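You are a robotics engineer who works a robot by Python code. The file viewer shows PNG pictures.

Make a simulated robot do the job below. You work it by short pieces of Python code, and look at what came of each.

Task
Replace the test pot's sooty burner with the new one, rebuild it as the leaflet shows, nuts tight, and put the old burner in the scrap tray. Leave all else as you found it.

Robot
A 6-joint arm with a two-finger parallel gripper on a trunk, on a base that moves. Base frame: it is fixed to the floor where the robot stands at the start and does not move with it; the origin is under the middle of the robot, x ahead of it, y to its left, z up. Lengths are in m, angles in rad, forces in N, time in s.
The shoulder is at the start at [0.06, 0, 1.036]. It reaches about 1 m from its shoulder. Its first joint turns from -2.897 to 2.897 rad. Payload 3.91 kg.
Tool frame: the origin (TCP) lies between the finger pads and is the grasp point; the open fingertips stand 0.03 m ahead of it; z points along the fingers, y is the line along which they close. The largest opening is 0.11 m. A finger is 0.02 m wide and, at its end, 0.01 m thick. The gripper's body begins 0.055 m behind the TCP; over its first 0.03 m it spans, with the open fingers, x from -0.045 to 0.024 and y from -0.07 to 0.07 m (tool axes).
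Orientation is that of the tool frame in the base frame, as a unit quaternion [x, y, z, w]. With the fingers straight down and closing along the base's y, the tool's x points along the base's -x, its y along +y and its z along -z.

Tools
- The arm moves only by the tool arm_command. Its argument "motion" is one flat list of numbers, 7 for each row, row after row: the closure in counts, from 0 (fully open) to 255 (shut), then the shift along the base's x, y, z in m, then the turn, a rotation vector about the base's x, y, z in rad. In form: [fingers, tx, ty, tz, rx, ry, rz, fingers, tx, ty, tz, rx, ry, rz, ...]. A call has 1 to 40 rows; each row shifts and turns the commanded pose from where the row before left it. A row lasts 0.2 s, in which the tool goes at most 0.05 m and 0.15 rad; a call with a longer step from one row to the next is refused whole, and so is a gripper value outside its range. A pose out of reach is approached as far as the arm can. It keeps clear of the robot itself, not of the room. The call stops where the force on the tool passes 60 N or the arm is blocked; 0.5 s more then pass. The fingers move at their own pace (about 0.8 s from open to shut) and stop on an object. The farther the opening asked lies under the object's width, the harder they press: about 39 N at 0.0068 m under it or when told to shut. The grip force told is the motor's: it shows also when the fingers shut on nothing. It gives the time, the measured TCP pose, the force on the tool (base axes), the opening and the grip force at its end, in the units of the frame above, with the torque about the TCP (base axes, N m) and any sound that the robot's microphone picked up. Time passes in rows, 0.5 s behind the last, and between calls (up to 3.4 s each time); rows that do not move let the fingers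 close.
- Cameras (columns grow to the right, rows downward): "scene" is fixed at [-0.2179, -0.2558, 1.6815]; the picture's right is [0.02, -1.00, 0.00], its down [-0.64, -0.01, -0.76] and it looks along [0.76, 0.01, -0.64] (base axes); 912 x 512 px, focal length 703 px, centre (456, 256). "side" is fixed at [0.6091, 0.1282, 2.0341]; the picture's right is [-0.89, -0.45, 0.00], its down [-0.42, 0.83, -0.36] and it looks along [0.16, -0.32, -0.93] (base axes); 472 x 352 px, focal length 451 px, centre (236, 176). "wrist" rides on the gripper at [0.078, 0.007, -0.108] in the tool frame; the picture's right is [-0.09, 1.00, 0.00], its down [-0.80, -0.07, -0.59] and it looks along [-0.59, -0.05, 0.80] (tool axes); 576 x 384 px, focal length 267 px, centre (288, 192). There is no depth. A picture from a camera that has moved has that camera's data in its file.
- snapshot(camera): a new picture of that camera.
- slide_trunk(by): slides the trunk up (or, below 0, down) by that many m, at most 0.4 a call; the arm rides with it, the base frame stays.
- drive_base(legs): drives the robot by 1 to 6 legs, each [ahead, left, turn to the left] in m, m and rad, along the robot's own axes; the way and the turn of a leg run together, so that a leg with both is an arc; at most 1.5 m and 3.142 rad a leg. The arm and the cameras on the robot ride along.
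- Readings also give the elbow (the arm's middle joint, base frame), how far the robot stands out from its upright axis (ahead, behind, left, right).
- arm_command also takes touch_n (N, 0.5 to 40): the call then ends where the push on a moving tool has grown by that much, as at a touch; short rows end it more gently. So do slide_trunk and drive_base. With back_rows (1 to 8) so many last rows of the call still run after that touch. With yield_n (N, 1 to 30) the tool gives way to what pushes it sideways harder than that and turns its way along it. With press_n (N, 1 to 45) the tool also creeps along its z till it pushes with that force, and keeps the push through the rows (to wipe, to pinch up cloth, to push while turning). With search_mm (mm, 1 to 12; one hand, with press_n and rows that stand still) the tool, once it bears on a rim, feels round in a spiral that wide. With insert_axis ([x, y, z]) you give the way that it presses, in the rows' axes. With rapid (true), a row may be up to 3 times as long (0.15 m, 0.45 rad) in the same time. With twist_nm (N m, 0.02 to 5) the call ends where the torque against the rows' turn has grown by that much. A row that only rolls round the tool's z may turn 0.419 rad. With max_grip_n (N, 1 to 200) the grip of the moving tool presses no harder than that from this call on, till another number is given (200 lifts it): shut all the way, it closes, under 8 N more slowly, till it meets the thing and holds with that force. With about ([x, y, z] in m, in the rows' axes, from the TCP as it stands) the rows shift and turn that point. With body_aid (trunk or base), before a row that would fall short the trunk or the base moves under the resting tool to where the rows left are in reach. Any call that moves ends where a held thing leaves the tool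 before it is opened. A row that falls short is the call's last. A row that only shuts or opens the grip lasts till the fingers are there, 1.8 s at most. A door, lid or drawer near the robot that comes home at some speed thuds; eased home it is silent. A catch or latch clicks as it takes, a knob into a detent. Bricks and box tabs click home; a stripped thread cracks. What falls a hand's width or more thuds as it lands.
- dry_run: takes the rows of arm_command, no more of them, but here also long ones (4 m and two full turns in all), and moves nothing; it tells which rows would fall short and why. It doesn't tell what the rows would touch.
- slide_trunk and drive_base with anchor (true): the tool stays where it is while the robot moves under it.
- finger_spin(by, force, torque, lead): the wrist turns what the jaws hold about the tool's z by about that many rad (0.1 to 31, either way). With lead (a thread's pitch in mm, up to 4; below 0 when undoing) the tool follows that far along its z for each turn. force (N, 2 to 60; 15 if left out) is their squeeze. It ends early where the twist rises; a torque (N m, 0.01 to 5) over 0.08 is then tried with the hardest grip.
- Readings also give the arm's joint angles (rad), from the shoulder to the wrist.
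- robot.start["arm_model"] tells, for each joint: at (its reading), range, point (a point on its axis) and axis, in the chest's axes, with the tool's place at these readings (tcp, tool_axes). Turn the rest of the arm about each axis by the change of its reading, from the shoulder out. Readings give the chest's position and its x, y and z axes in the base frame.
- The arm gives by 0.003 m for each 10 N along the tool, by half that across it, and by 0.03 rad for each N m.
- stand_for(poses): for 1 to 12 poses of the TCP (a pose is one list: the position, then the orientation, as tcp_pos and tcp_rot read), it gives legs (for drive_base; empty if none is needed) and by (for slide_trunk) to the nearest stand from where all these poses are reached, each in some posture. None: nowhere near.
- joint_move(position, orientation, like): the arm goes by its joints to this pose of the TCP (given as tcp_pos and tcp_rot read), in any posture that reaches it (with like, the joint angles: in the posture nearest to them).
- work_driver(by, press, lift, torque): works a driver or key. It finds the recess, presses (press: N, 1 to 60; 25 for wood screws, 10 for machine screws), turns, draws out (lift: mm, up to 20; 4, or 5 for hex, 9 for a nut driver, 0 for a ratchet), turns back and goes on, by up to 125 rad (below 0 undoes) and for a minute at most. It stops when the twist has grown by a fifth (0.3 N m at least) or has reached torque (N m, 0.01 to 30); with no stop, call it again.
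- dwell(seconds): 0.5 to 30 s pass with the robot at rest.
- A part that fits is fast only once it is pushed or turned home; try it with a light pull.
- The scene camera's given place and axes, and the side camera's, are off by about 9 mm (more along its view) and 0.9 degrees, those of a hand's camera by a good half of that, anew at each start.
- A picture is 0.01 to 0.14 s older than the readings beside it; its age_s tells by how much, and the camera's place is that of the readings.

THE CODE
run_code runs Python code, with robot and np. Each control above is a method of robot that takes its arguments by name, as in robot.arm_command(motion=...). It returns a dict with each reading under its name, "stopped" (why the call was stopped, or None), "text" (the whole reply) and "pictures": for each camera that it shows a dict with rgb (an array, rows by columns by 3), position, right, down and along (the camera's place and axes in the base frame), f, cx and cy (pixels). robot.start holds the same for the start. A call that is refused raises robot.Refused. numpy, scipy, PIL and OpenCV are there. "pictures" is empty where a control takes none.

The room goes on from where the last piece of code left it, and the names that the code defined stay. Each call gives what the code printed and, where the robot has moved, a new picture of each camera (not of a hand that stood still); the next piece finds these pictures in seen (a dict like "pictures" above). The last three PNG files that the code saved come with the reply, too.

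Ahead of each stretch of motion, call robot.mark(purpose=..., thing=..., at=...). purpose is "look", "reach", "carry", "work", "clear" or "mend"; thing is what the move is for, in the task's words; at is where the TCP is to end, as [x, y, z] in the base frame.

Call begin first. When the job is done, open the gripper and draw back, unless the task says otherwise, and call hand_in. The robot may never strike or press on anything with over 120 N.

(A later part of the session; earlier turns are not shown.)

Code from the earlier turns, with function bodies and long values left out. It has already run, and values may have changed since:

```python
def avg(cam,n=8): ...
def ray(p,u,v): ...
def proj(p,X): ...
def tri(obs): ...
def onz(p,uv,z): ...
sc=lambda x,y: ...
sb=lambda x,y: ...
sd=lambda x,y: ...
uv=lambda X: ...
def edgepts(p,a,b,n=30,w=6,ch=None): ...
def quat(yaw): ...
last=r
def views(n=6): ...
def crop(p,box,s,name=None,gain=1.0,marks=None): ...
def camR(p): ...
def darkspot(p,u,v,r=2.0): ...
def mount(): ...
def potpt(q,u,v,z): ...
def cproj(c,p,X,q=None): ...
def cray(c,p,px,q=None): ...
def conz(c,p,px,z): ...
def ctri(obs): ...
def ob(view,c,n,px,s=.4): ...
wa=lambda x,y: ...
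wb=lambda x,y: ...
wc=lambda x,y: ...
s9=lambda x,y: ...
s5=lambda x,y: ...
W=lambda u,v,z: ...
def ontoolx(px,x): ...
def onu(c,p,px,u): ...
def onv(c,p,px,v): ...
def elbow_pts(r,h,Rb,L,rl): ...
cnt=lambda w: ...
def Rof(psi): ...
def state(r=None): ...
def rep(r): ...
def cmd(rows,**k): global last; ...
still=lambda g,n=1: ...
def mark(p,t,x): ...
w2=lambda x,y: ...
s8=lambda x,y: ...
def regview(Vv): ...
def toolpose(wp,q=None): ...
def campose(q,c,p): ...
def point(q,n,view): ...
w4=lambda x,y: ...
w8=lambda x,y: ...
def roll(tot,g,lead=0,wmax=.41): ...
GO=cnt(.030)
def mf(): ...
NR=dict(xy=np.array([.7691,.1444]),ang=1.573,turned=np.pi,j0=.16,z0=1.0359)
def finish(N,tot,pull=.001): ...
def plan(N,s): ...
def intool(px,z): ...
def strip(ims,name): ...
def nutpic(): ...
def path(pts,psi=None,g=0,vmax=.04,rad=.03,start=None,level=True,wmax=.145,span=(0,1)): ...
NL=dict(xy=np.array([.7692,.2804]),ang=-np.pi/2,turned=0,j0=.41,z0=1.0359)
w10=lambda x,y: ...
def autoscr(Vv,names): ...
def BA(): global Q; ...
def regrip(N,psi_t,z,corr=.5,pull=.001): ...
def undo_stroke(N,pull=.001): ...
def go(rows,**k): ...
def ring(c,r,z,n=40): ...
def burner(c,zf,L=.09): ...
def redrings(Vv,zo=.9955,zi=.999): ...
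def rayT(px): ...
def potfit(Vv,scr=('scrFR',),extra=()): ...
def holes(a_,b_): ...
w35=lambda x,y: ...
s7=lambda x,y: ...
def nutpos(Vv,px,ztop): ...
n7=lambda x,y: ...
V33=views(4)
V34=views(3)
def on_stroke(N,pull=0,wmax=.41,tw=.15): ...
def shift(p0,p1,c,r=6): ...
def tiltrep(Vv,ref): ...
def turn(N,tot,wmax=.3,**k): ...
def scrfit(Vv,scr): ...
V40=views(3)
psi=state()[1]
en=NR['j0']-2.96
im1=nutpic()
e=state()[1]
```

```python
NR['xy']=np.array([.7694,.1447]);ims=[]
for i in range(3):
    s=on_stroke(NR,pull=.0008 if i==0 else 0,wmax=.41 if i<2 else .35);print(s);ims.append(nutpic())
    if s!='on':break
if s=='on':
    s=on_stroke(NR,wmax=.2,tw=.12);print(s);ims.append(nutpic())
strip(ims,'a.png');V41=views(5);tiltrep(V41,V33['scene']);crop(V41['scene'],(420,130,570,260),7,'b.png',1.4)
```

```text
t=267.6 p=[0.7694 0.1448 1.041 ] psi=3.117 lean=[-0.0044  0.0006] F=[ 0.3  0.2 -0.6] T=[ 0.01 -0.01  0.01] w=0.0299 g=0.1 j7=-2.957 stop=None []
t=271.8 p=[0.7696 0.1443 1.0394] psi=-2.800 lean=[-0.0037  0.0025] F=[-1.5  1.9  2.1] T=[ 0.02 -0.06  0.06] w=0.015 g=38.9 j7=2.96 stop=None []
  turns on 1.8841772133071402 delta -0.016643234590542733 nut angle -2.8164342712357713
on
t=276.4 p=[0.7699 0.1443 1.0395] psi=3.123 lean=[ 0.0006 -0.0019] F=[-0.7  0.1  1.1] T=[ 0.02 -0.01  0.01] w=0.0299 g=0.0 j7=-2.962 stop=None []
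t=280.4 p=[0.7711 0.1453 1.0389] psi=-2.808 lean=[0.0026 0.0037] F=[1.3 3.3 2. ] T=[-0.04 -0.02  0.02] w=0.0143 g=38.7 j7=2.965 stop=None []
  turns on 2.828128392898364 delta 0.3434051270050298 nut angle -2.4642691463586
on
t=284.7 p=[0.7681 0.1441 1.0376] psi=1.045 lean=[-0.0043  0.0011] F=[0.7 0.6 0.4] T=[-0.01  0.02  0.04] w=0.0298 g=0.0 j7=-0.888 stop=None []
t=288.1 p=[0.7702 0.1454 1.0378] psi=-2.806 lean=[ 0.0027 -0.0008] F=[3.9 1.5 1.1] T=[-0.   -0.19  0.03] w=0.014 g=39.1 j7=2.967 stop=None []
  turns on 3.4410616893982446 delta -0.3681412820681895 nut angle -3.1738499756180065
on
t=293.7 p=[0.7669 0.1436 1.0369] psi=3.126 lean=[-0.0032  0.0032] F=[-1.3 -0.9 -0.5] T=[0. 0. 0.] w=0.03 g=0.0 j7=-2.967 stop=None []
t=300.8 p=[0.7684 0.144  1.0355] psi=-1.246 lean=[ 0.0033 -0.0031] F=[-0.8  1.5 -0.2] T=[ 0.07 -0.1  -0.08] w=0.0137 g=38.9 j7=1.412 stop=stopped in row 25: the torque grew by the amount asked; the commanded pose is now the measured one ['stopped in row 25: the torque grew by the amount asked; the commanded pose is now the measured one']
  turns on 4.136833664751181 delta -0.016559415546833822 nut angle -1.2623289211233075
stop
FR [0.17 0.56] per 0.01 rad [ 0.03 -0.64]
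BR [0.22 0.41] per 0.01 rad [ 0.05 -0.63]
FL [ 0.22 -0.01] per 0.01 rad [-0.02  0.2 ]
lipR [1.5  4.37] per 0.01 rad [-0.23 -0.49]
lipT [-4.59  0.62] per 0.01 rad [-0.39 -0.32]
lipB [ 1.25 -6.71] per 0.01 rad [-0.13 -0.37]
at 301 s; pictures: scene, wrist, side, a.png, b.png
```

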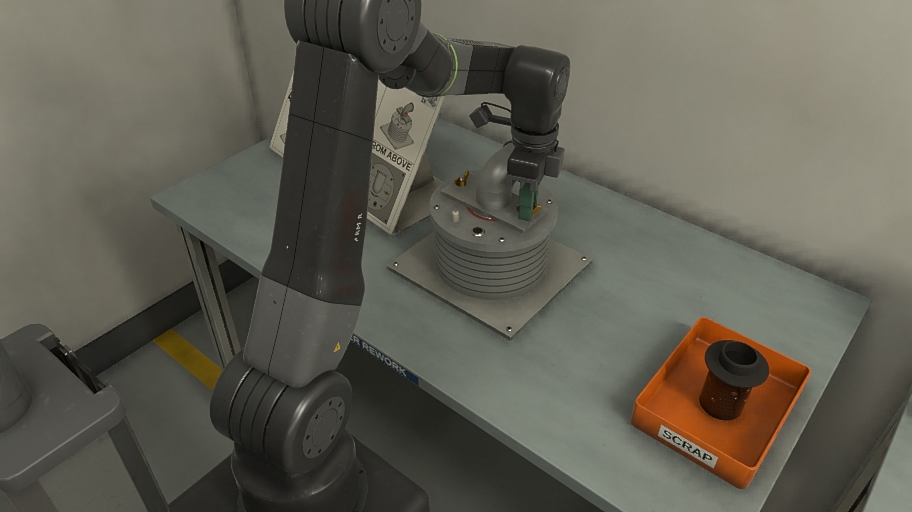

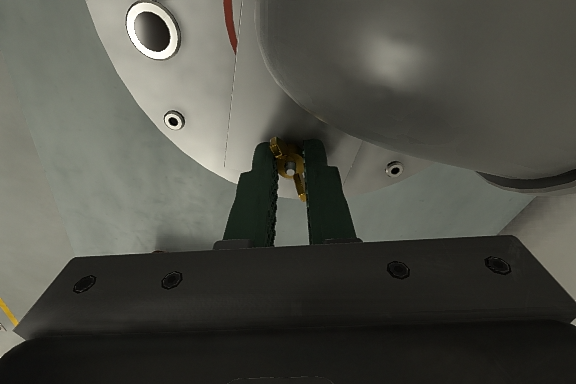

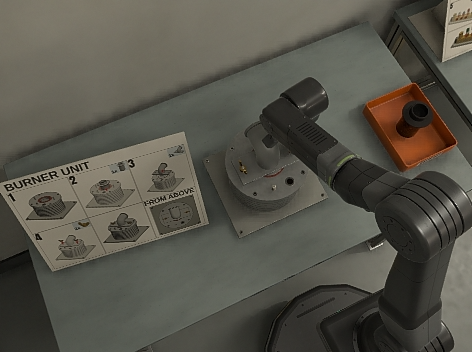

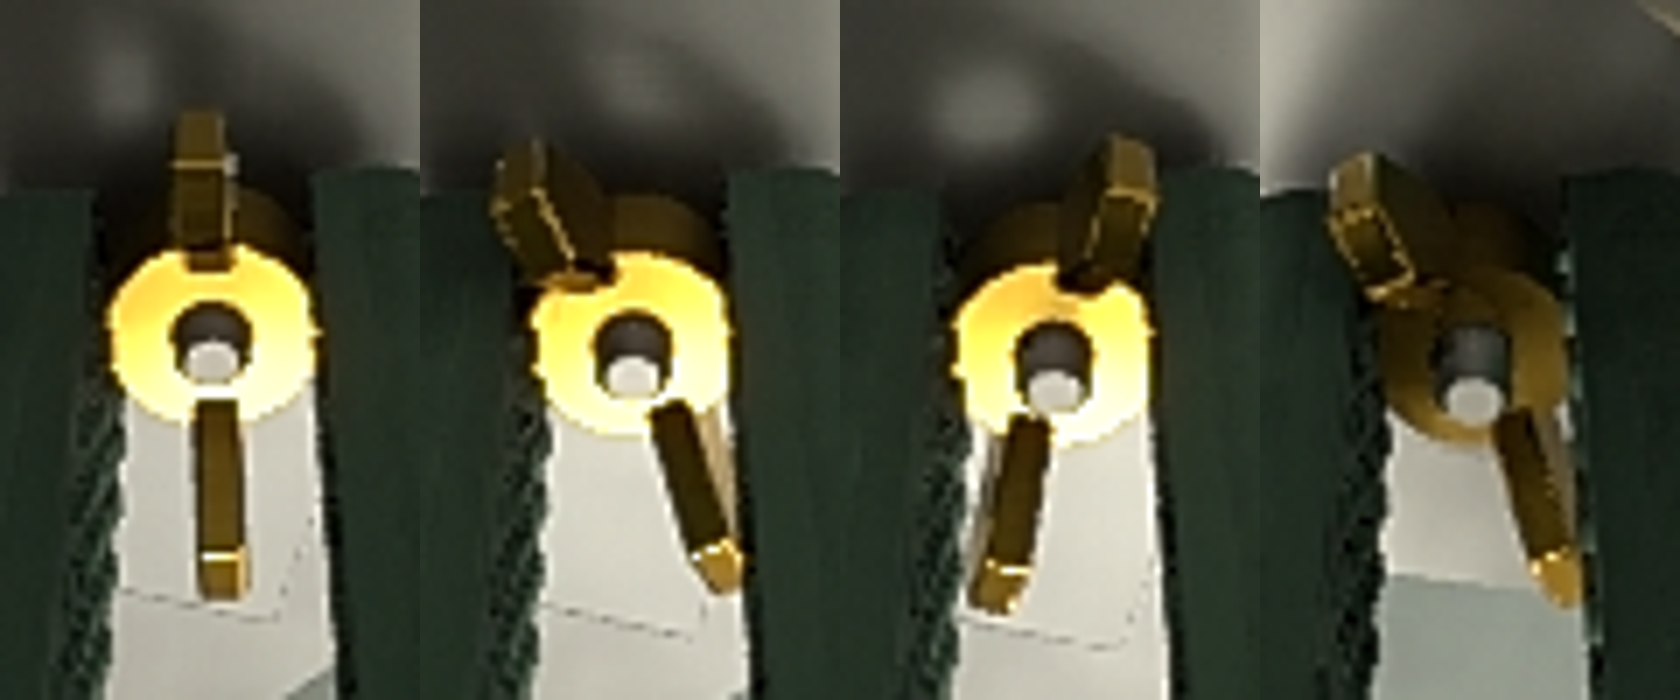

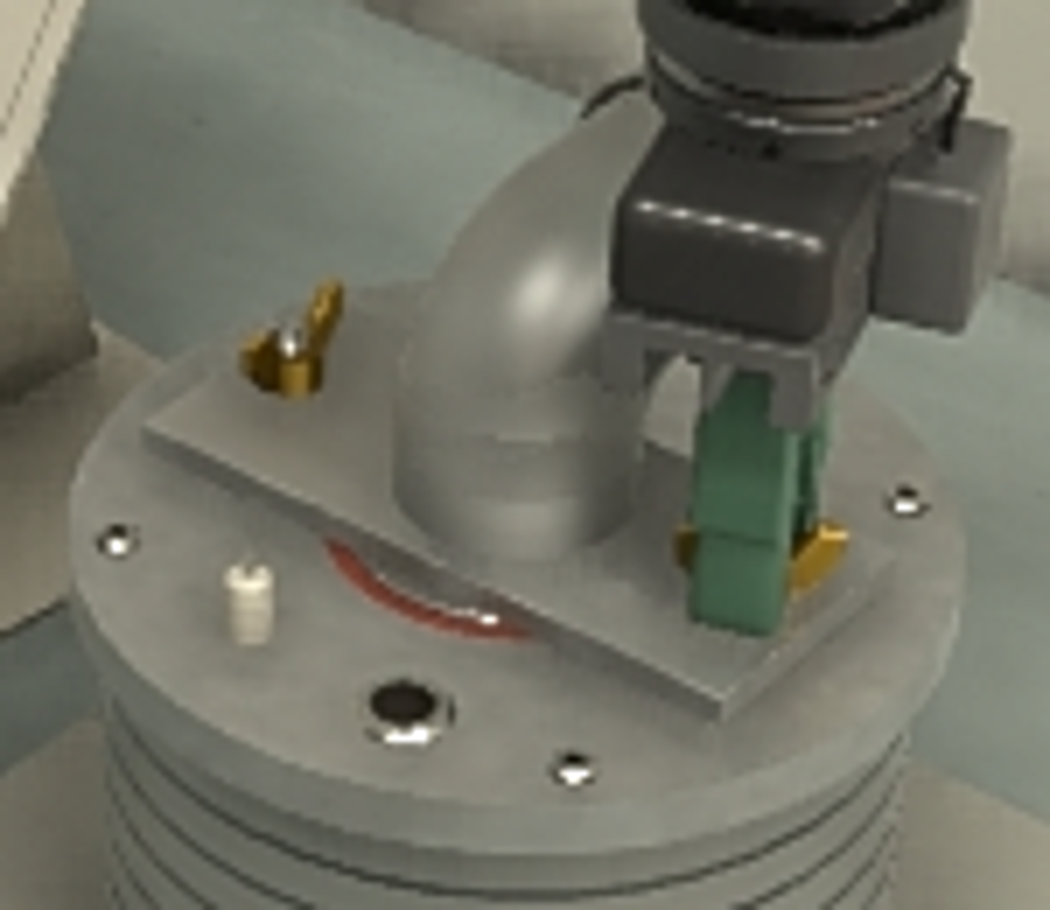

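```python
mark('work','right wing nut: tighten',[*NR['xy'],1.036])
ims=[nutpic()]
for i in range(4):
    cmd([[255,0,0,0,0,0,-.03]]*2,twist_nm=.45);ims.append(nutpic())
    if last['stopped'] or last['wrist_torque'][2]>.35: break
strip(ims[-4:],'a.png')
```

```text
t=301.5 p=[0.7685 0.1439 1.0355] psi=-1.296 lean=[ 0.0032 -0.0031] F=[1.  2.8 0.6] T=[ 0.04 -0.06  0.09] w=0.0137 g=38.9 j7=1.461 stop=None []
t=302.2 p=[0.7686 0.144  1.0355] psi=-1.354 lean=[ 0.0019 -0.0007] F=[ 2.2  2.5 -0.4] T=[ 0.03 -0.    0.1 ] w=0.0137 g=38.9 j7=1.518 stop=None []
t=302.9 p=[0.7686 0.144  1.0355] psi=-1.419 lean=[ 0.0037 -0.0015] F=[ 3.   0.2 -1. ] T=[ 0.02 -0.01  0.17] w=0.0137 g=38.8 j7=1.585 stop=None []
t=303.5 p=[0.7686 0.1439 1.0355] psi=-1.477 lean=[0.0045 0.0003] F=[ 3.9  1.4 -0.1] T=[ 0.01 -0.02  0.16] w=0.0137 g=38.7 j7=1.641 stop=None []
at 303 s; pictures: scene, wrist, side, a.png
```

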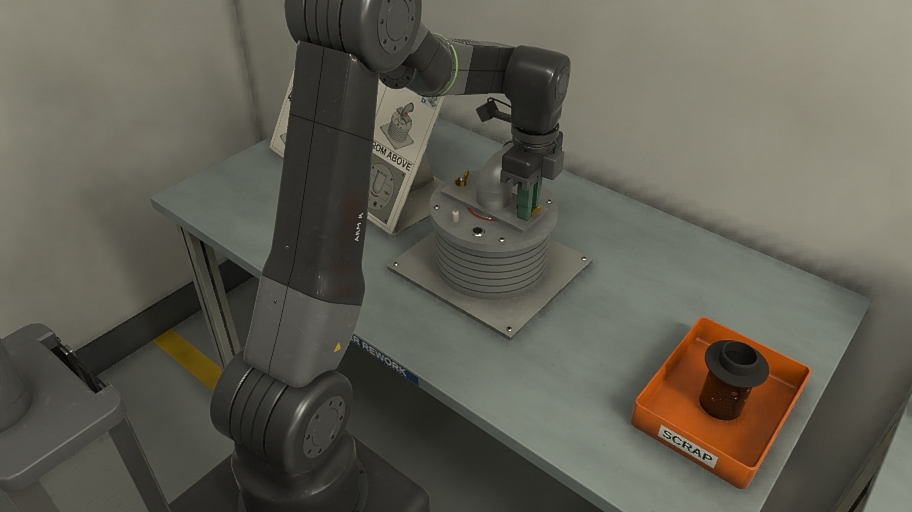

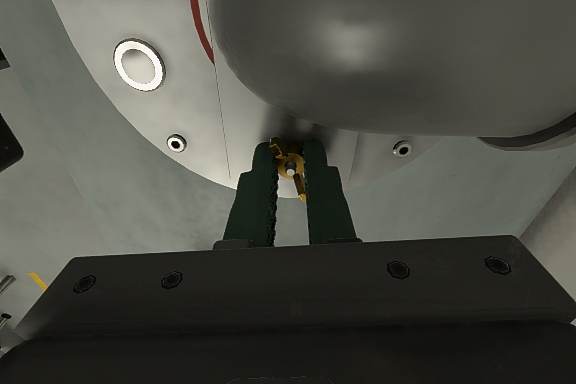

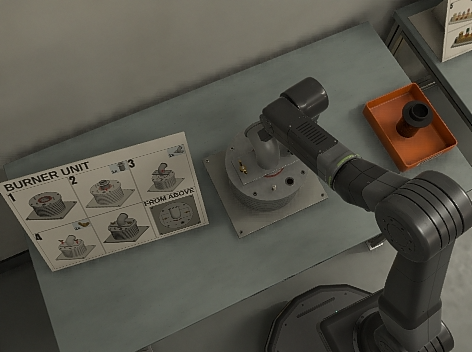

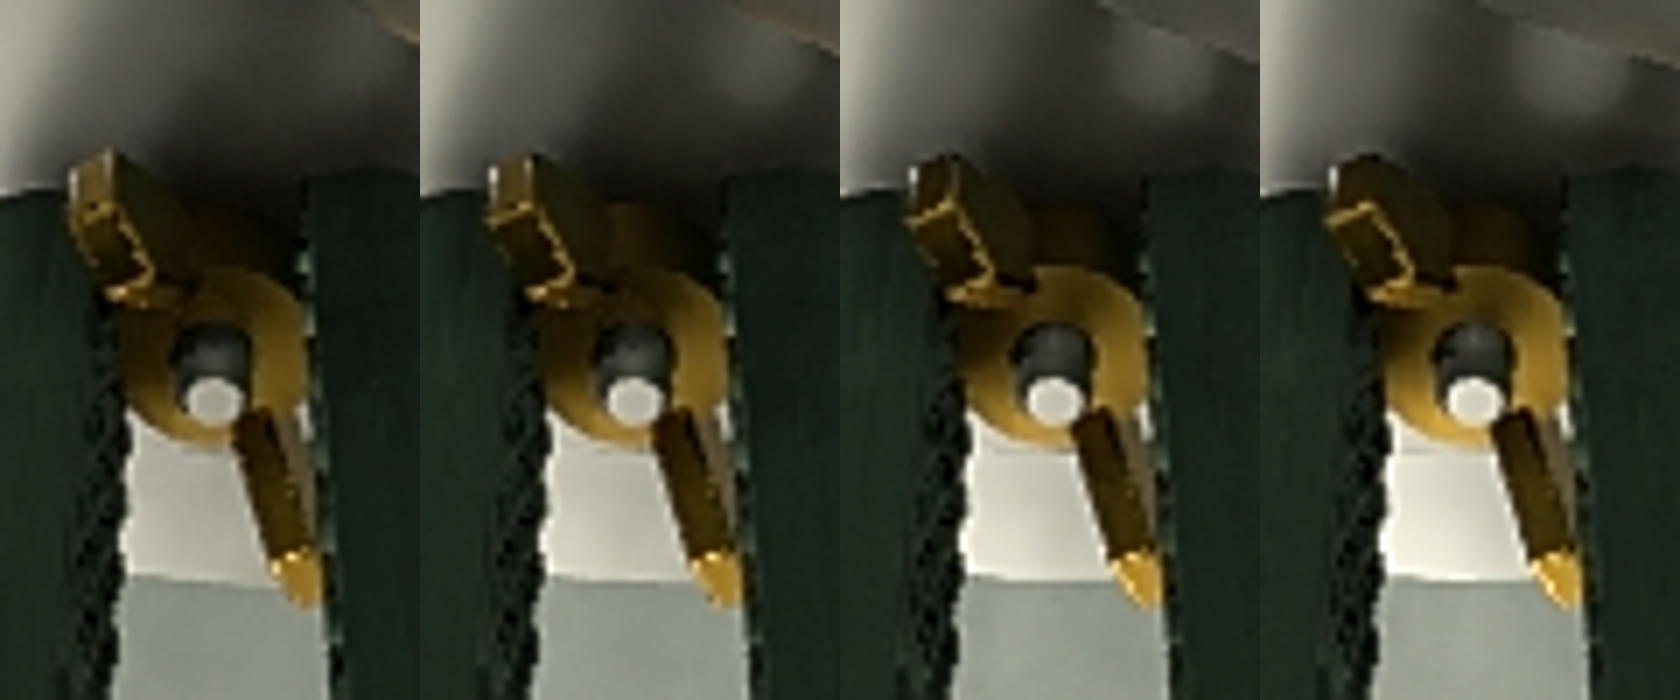

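```python
cmd([[255,0,0,-.000008,0,0,-.05]]*8+still(255,2),twist_nm=.3)
V42=views(5);tiltrep(V42,V33['scene']);strip([crop(V42['wrist'],(260,115,320,215),7,None,1.3),crop(V42['scene'],(420,130,570,260),6,None,1.4)],'a.png')
```

```text
t=305.5 p=[0.769  0.144  1.0355] psi=-1.877 lean=[ 0.0077 -0.0029] F=[2.8 0.6 0.3] T=[-0.01  0.    0.18] w=0.0137 g=38.6 j7=2.044 stop=None ['mean force: [4.19, -1.47, 0.49]']
FR [0.11 0.42] per 0.01 rad [ 0.03 -0.64]
BR [-2.01 -1.44] per 0.01 rad [ 0.05 -0.63]
FL [ 0.21 -0.03] per 0.01 rad [-0.02  0.2 ]
lipR [ 2.36 -8.42] per 0.01 rad [-0.23 -0.49]
lipT [-0.01 -4.49] per 0.01 rad [-0.39 -0.32]
lipB [-4.1   2.66] per 0.01 rad [-0.13 -0.37]
at 306 s; pictures: scene, wrist, side, a.png
```

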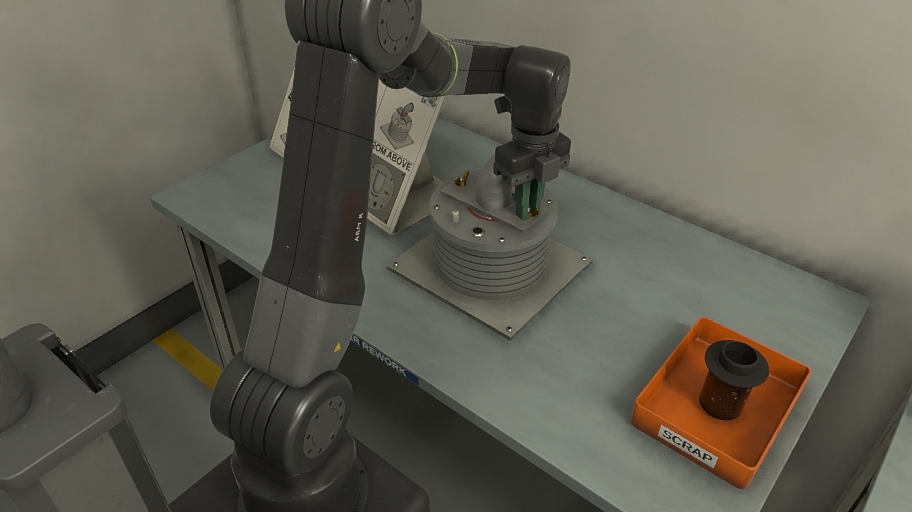

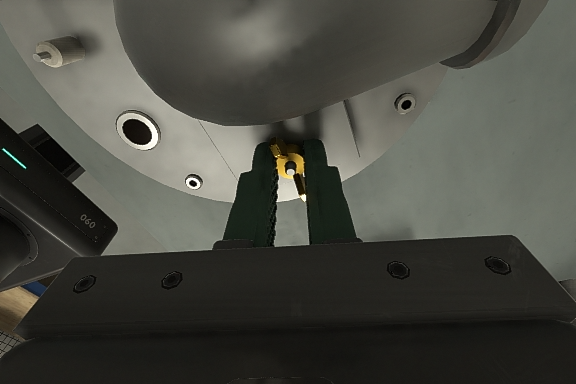

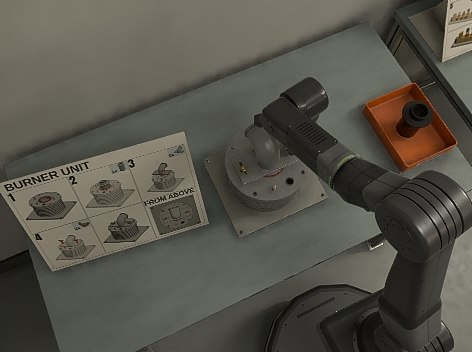

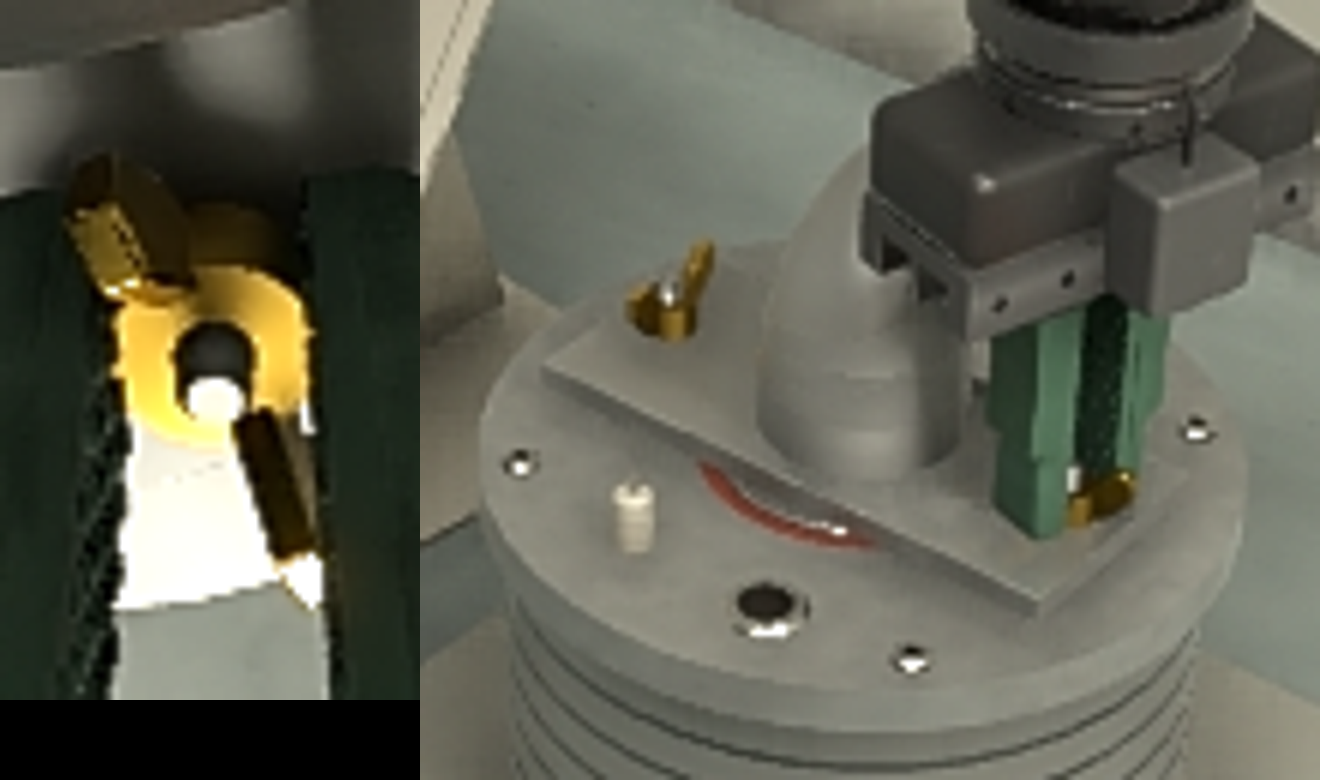

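```python
cmd([[255,0,0,-.000008,0,0,-.05]]*17,twist_nm=.17)
V43=views(5);tiltrep(V43,V33['scene']);strip([crop(V43['wrist'],(260,115,320,215),7,None,1.3),crop(V43['scene'],(420,130,570,260),6,None,1.4)],'a.png')
```

```text
t=310.9 p=[0.7701 0.1448 1.0353] psi=-2.456 lean=[ 0.0037 -0.0047] F=[ 2.5 -1.1  0.4] T=[-0.02 -0.1  -0.07] w=0.0137 g=38.6 j7=2.623 stop=stopped in row 13: the torque grew by the amount asked; the commanded pose is now the measured one ['stopped in row 13: the torque grew by the amount asked; the commanded pose is now the measured one']
FR [0.35 0.01] per 0.01 rad [ 0.03 -0.64]
BR [-0.24  0.86] per 0.01 rad [ 0.05 -0.63]
FL [0.16 0.1 ] per 0.01 rad [-0.02  0.2 ]
lipR [-4.78 -1.8 ] per 0.01 rad [-0.23 -0.49]
lipT [4.36 1.93] per 0.01 rad [-0.39 -0.32]
lipB [ 1.22 -1.87] per 0.01 rad [-0.13 -0.37]
at 311 s; pictures: scene, wrist, side, a.png
```

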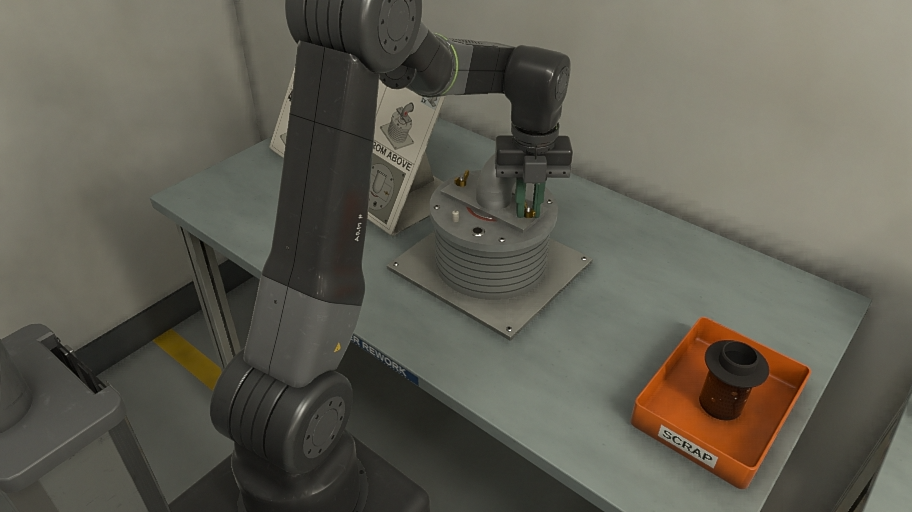

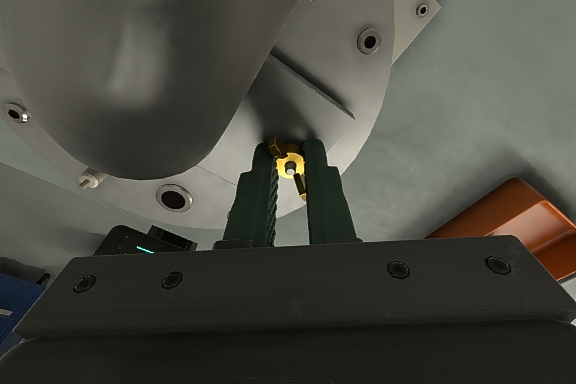

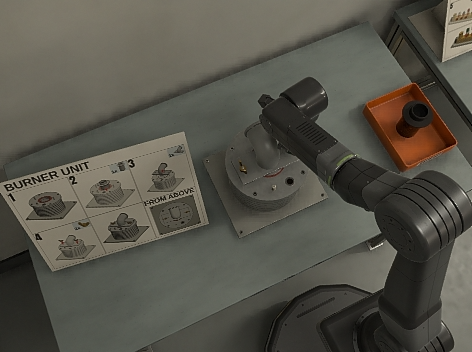

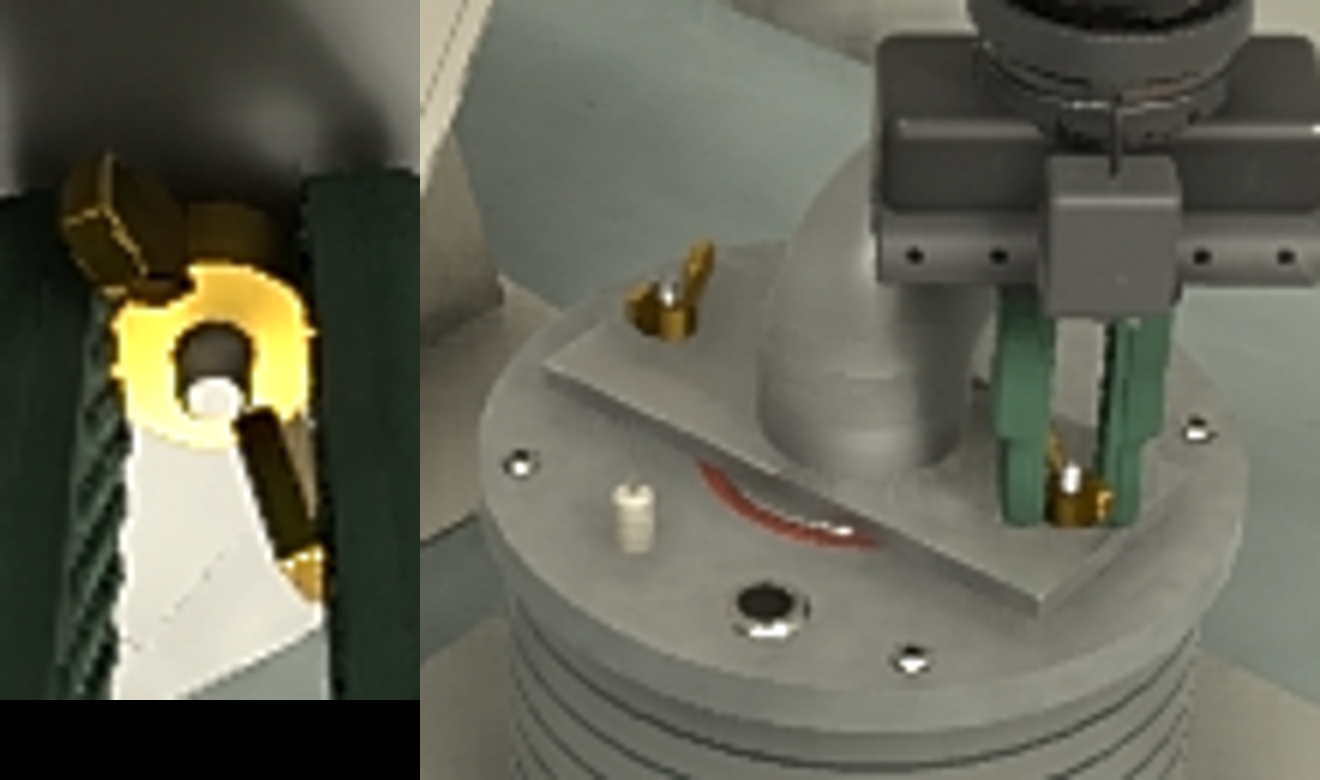

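```python
NR['ang']=state()[1]+.42;NR['on']=4.26*2*np.pi
mark('clear','right wing nut',[*NR['xy'],1.09]);cmd(still(GO));p=state()[0]
NL['xy']=np.array([.7693,.2803]);mark('reach','left wing nut',[*NL['xy'],1.0366])
go(path([[p[0],p[1],1.095],[.745,.17,1.128],[.745,.255,1.128],[*NL['xy'],1.095],[*NL['xy'],1.066]],NL['ang']-.39,GO,rad=.025,span=(.12,.9)))
V44=views(4);crop(V44['wrist'],(240,90,340,190),9,'a.png',1.5);tiltrep(V44,V33['scene']);crop(V44['scene'],(420,130,570,260),7,'b.png',1.4)
```

```text
t=311.9 p=[0.7701 0.1447 1.0349] psi=-2.454 lean=[ 0.0022 -0.0059] F=[-0.1 -0.6  1.4] T=[-0.01 -0.01  0.01] w=0.0298 g=0.1 j7=2.621 stop=None ['mean force: [0.2, -0.05, -0.54]']
t=316.6 p=[0.7689 0.283  1.0672] psi=-0.336 lean=[-0.001   0.0059] F=[0.2 0.2 0. ] T=[ 0.03 -0.01  0.01] w=0.0298 g=0.1 j7=0.749 stop=None []
FR [ 0.16 -0.22] per 0.01 rad [ 0.03 -0.64]
BR [ 0.03 -0.17] per 0.01 rad [ 0.05 -0.63]
FL [0.1  0.02] per 0.01 rad [-0.02  0.2 ]
lipR [ 0.06 -0.04] per 0.01 rad [-0.23 -0.49]
lipT [ 0.08 -0.06] per 0.01 rad [-0.39 -0.32]
lipB [ 0.13 -0.23] per 0.01 rad [-0.13 -0.37]
at 317 s; pictures: scene, wrist, side, a.png, b.png
```

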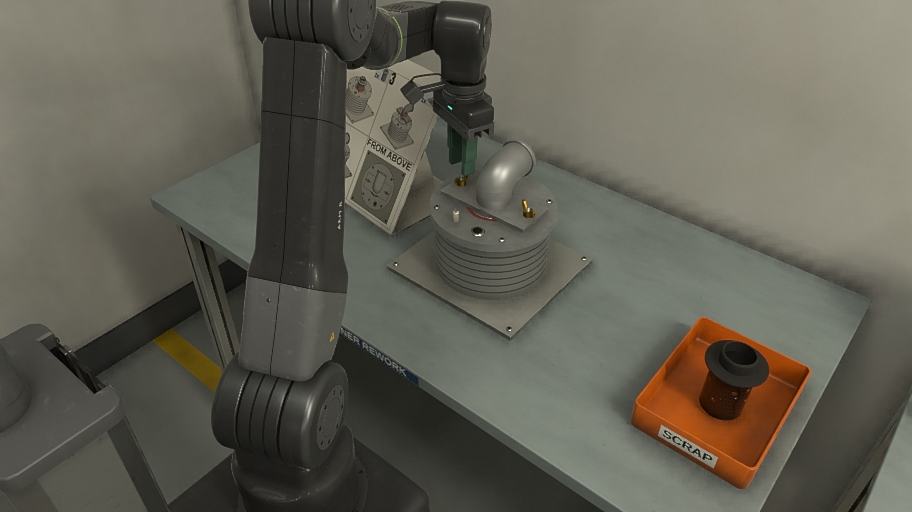

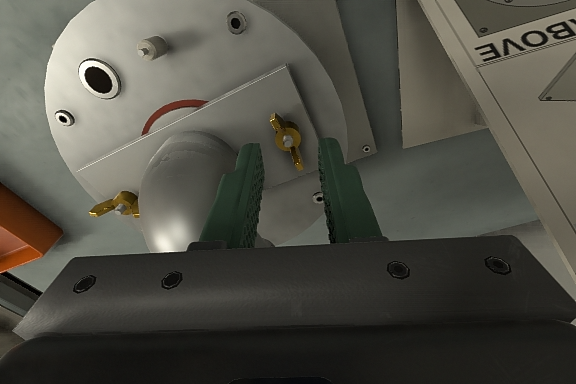

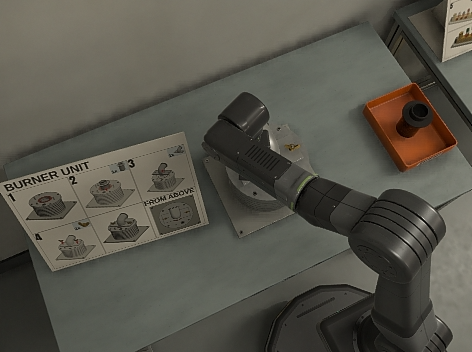

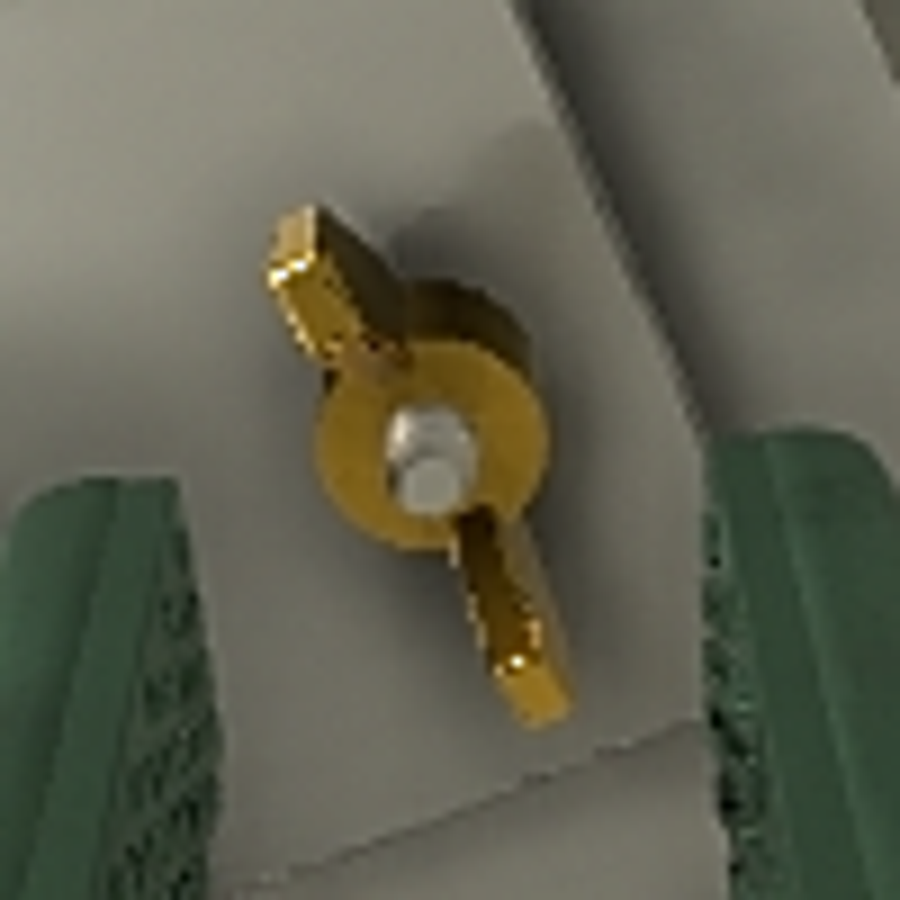

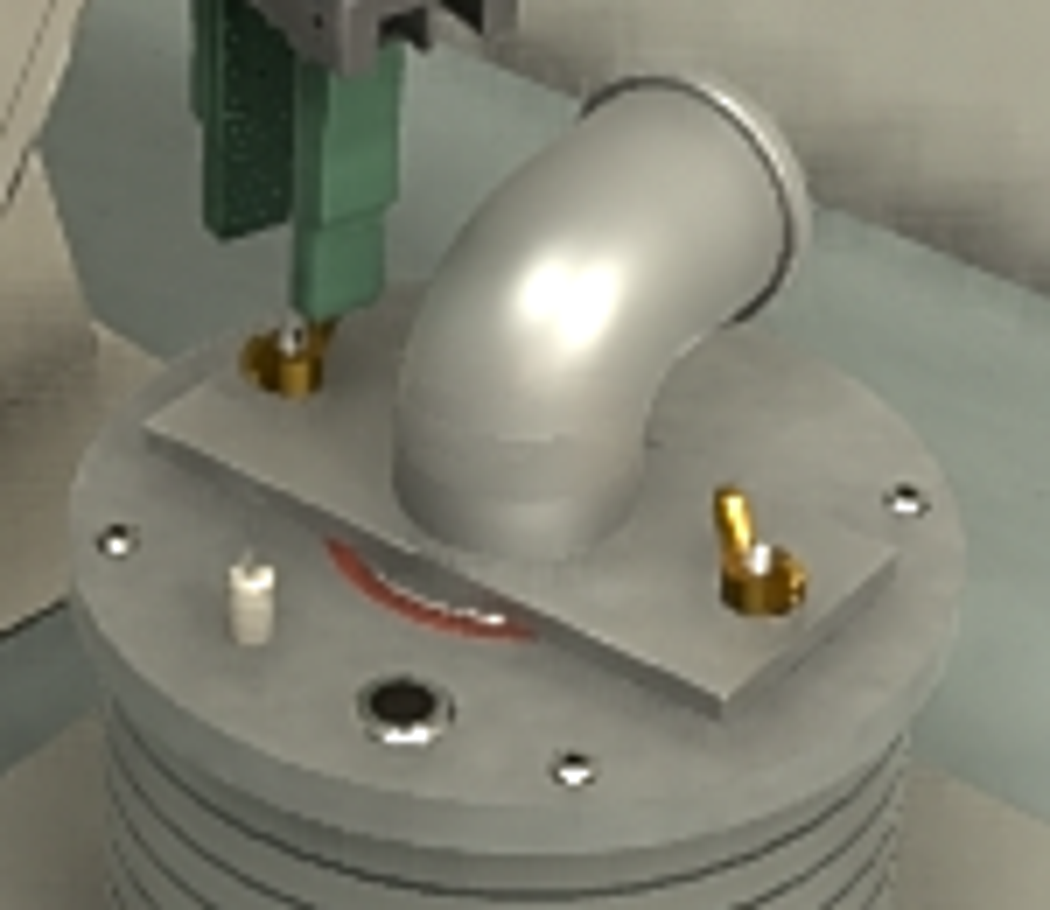

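```python
t_,n_,x_=nutpos(V44,(240+431/9,90+485/9),1.0209);print(t_,n_,x_)
cmd(path([[n_[0],n_[1],1.0366]],None,GO,vmax=.012,start=t_),touch_n=5);ims=[nutpic()]
if not last['stopped']:
    mark('work','left wing nut: tighten',[*NL['xy'],1.036])
    cmd(still(255,2));psi=state()[1]
    cmd([[255,0,0,-.00001,0,0,-.06]]*34,twist_nm=.33);ims.append(nutpic());print('turned',psi-state()[1],(NL['on']+psi-state()[1])/2/np.pi)
V45=views(5);tiltrep(V45,V33['scene']);strip(ims+[crop(V45['scene'],(420,130,570,260),5,None,1.4)],'a.png')
```

```text
[0.7693 0.283  1.0671] [0.769  0.2815 1.0209] [-0.0003 -0.0016  0.0462]
t=318.1 p=[0.7697 0.2817 1.0378] psi=-0.336 lean=[ 0.0007 -0.0039] F=[ 1.  -0.6  0.3] T=[-0.   -0.01  0.  ] w=0.0298 g=0.1 j7=0.754 stop=None []
t=319.1 p=[0.7685 0.28   1.0374] psi=-0.336 lean=[ 0.0007 -0.0039] F=[-2.7  1.3  1.3] T=[ 0.06 -0.01  0.  ] w=0.0135 g=38.5 j7=0.754 stop=None ['mean force: [-0.91, 1.06, 1.46]']
t=324.4 p=[0.769  0.2802 1.0372] psi=-1.447 lean=[-0.0037  0.0015] F=[-0.9  0.7  0.1] T=[-0.02  0.03 -0.05] w=0.0136 g=39.0 j7=1.859 stop=stopped in row 20: the torque grew by the amount asked; the commanded pose is now the measured one ['stopped in row 20: the torque grew by the amount asked; the commanded pose is now the measured one']
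turned 1.111634809911523 4.145322121879411
FR [ 0.21 -0.2 ] per 0.01 rad [ 0.03 -0.64]
BR [ 0.1  -0.16] per 0.01 rad [ 0.05 -0.63]
FL [ 0.51 -0.11] per 0.01 rad [-0.02  0.2 ]
lipR [ 0.17 -0.05] per 0.01 rad [-0.23 -0.49]
lipT [ 0.21 -0.1 ] per 0.01 rad [-0.39 -0.32]
lipB [-0.19  0.17] per 0.01 rad [-0.13 -0.37]
at 324 s; pictures: scene, wrist, side, a.png
```

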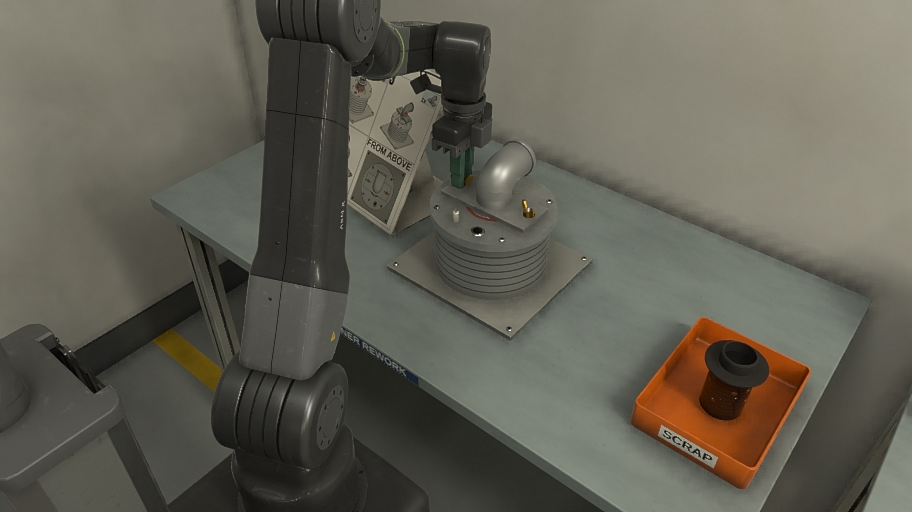

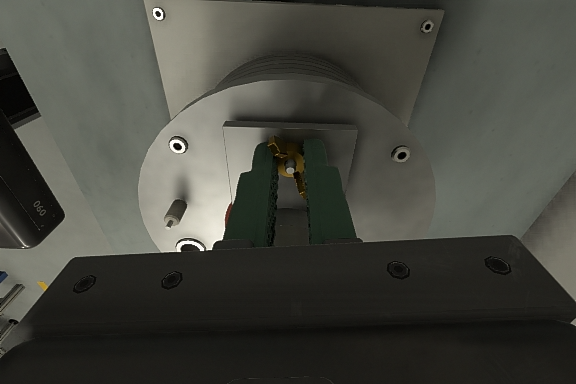

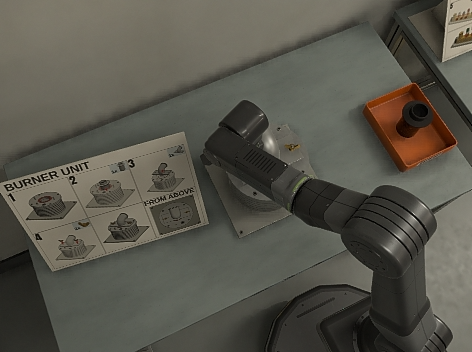

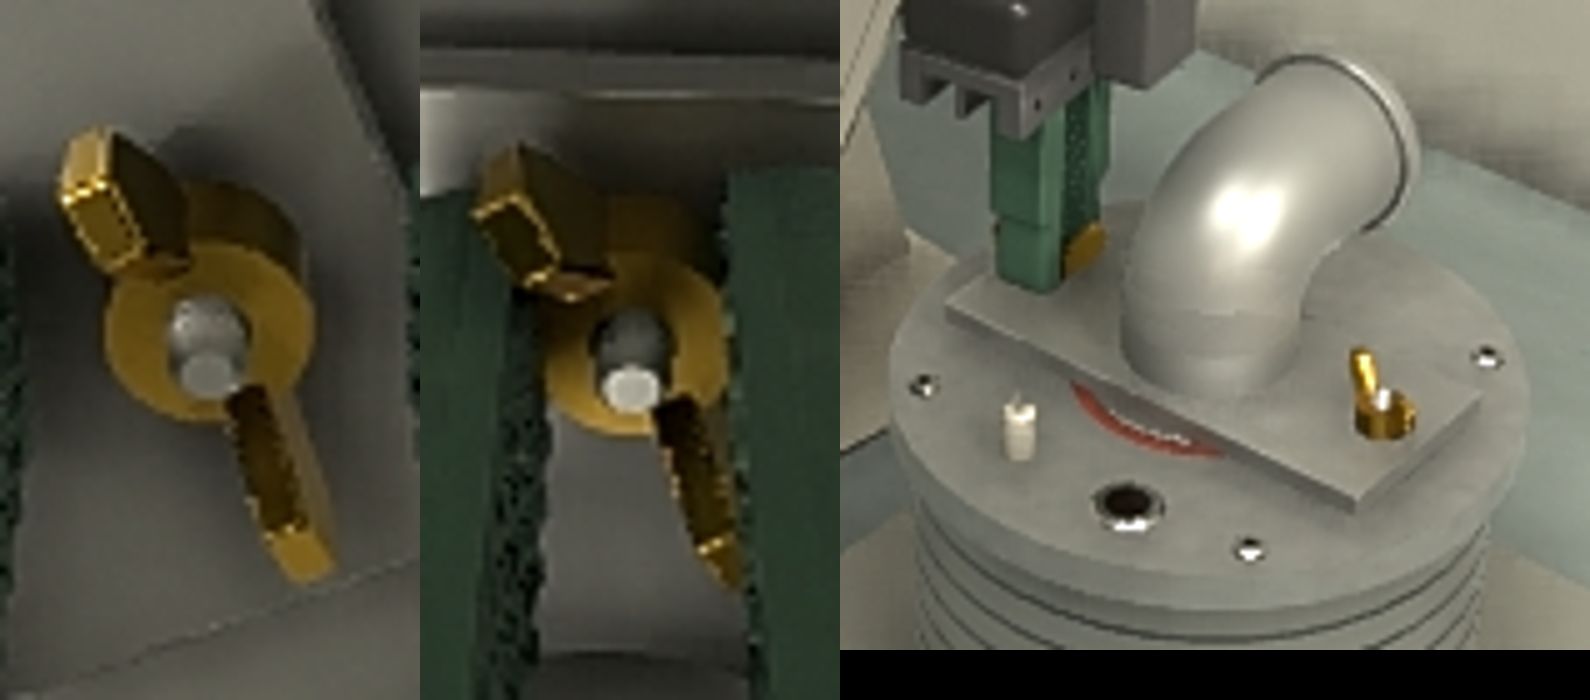

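```python
psi=state()[1]
cmd([[255,0,0,-.00001,0,0,-.05]]*12,twist_nm=.52);print('turned',psi-state()[1]);print(last['text'])
V46=views(5);tiltrep(V46,V33['scene']);strip([nutpic(),crop(V46['scene'],(420,130,570,260),5,None,1.4)],'a.png')
```

```text
t=327.8 p=[0.7691 0.2799 1.0371] psi=-2.029 lean=[-0.0006  0.0056] F=[2.1 0.5 0.8] T=[0.21 0.05 0.49] w=0.0141 g=39.0 j7=2.438 stop=None []
turned 0.5813934259668725
time: 327.8
tcp_pos: [0.7784, -0.2529, 1.0371]
tcp_rot: [0.975, 0.223, 0.002, -0.002]
ft_force: [2.0, -0.9, 0.8]
wrist_torque: [0.2, -0.09, 0.49]
grip_width: 0.0141
gripper_force: 39.0
joint angles: [-0.407, 0.614, 0.0, 1.316, 0.005, 1.208, 2.438]
elbow: [0.4831, -0.1097, 1.4161]
joints allow a turn about the tool's z of: [0.524, -5.411]
trunk travel left (down, up): [-0.451, 0.089]
robot x, y, heading: [0.2341, -0.0245, -0.654]
stands out: [0.635, 0.28, 0.28, 0.28]
chest position: [0.2363, -0.0229, 1.0357]
chest axes: [[0.7909, -0.612, -0.0013], [0.612, 0.7909, -0.0008], [0.0015, -0.0002, 1.0]]
FR [ 0.2  -0.21] per 0.01 rad [ 0.03 -0.64]
BR [ 0.15 -0.16] per 0.01 rad [ 0.05 -0.63]
FL [ 0.36 -0.13] per 0.01 rad [-0.02  0.2 ]
lipR [0.28 0.16] per 0.01 rad [-0.23 -0.49]
lipT [ 0.32 -0.11] per 0.01 rad [-0.39 -0.32]
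lipB [ 0.61 -0.18] per 0.01 rad [-0.13 -0.37]
at 328 s; pictures: scene, wrist, side, a.png
```

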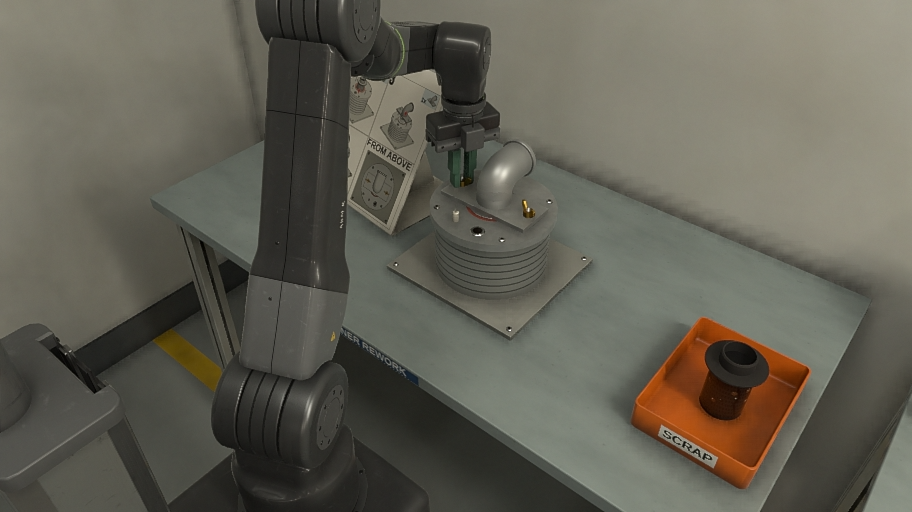

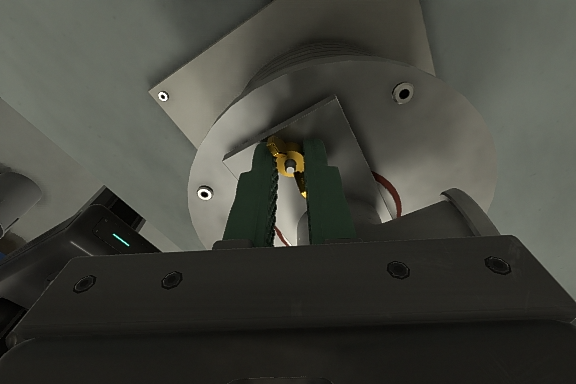

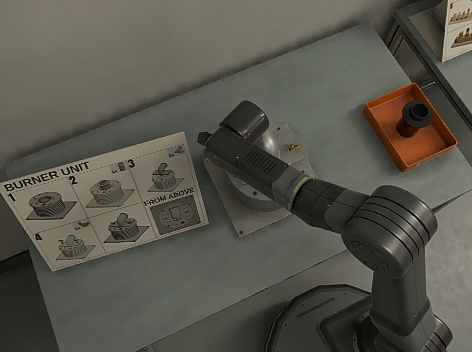

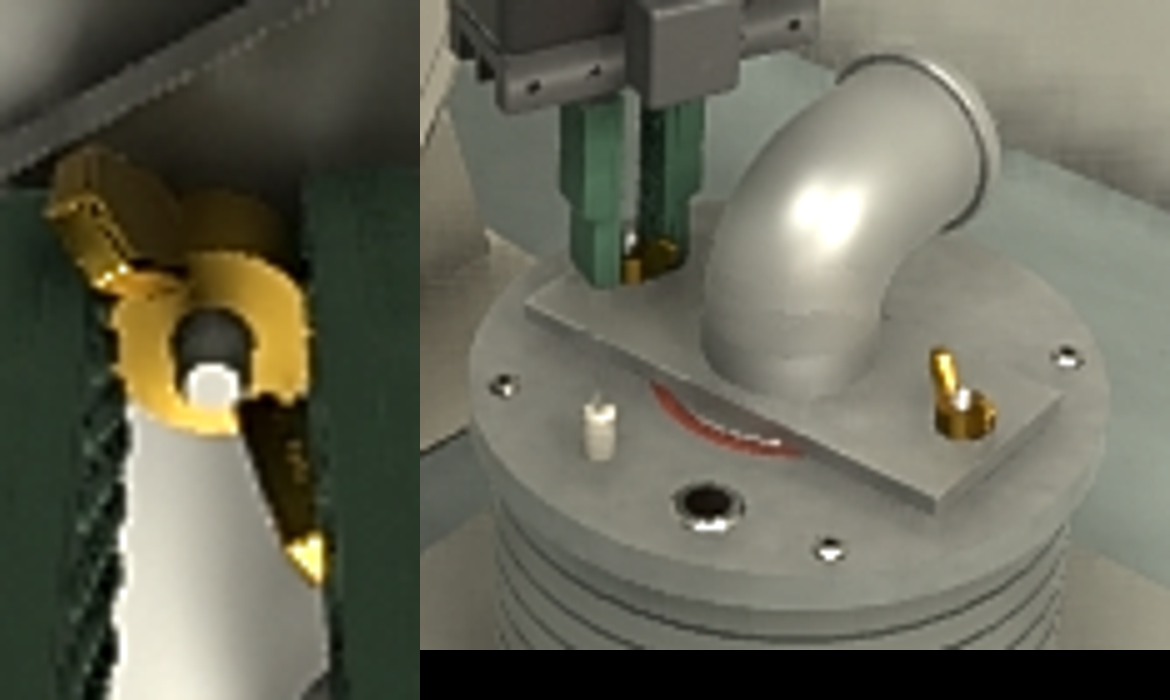

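```python
mark('clear','left wing nut',[*NL['xy'],1.09]);cmd([[255,0,0,0,0,0,.04]]+still(GO));p=state()[0]
mark('reach','right wing nut',[*NR['xy'],1.0366])
go(path([[p[0],p[1],1.095],[.745,.255,1.128],[.745,.17,1.128],[*NR['xy'],1.095],[*NR['xy'],1.066]],NR['ang']+np.pi-.39,GO,rad=.025,span=(.12,.95)))
V47=views(4);crop(V47['wrist'],(240,90,340,190),9,'a.png',1.3);tiltrep(V47,V33['scene']);crop(V47['scene'],(420,130,570,260),7,'b.png',1.4)
```

```text
t=328.8 p=[0.7693 0.2806 1.0353] psi=-2.006 lean=[0.0006 0.0072] F=[-0.4  0.7  1.4] T=[ 0.01  0.01 -0.01] w=0.03 g=0.1 j7=2.414 stop=None []
t=334.1 p=[0.7686 0.1434 1.0682] psi=0.713 lean=[-0.0015 -0.0013] F=[-0.1 -0.6  0.4] T=[-0.    0.04 -0.01] w=0.03 g=0.0 j7=-0.555 stop=None []
FR [ 0.25 -0.06] per 0.01 rad [ 0.03 -0.64]
BR [-0.16  0.83] per 0.01 rad [ 0.05 -0.63]
FL [ 0.63 -0.09] per 0.01 rad [-0.02  0.2 ]
lipR [ 0.27 -0.01] per 0.01 rad [-0.23 -0.49]
lipT [-3.47  2.66] per 0.01 rad [-0.39 -0.32]
lipB [ 1.39 -1.01] per 0.01 rad [-0.13 -0.37]
at 334 s; pictures: scene, wrist, side, a.png, b.png
```

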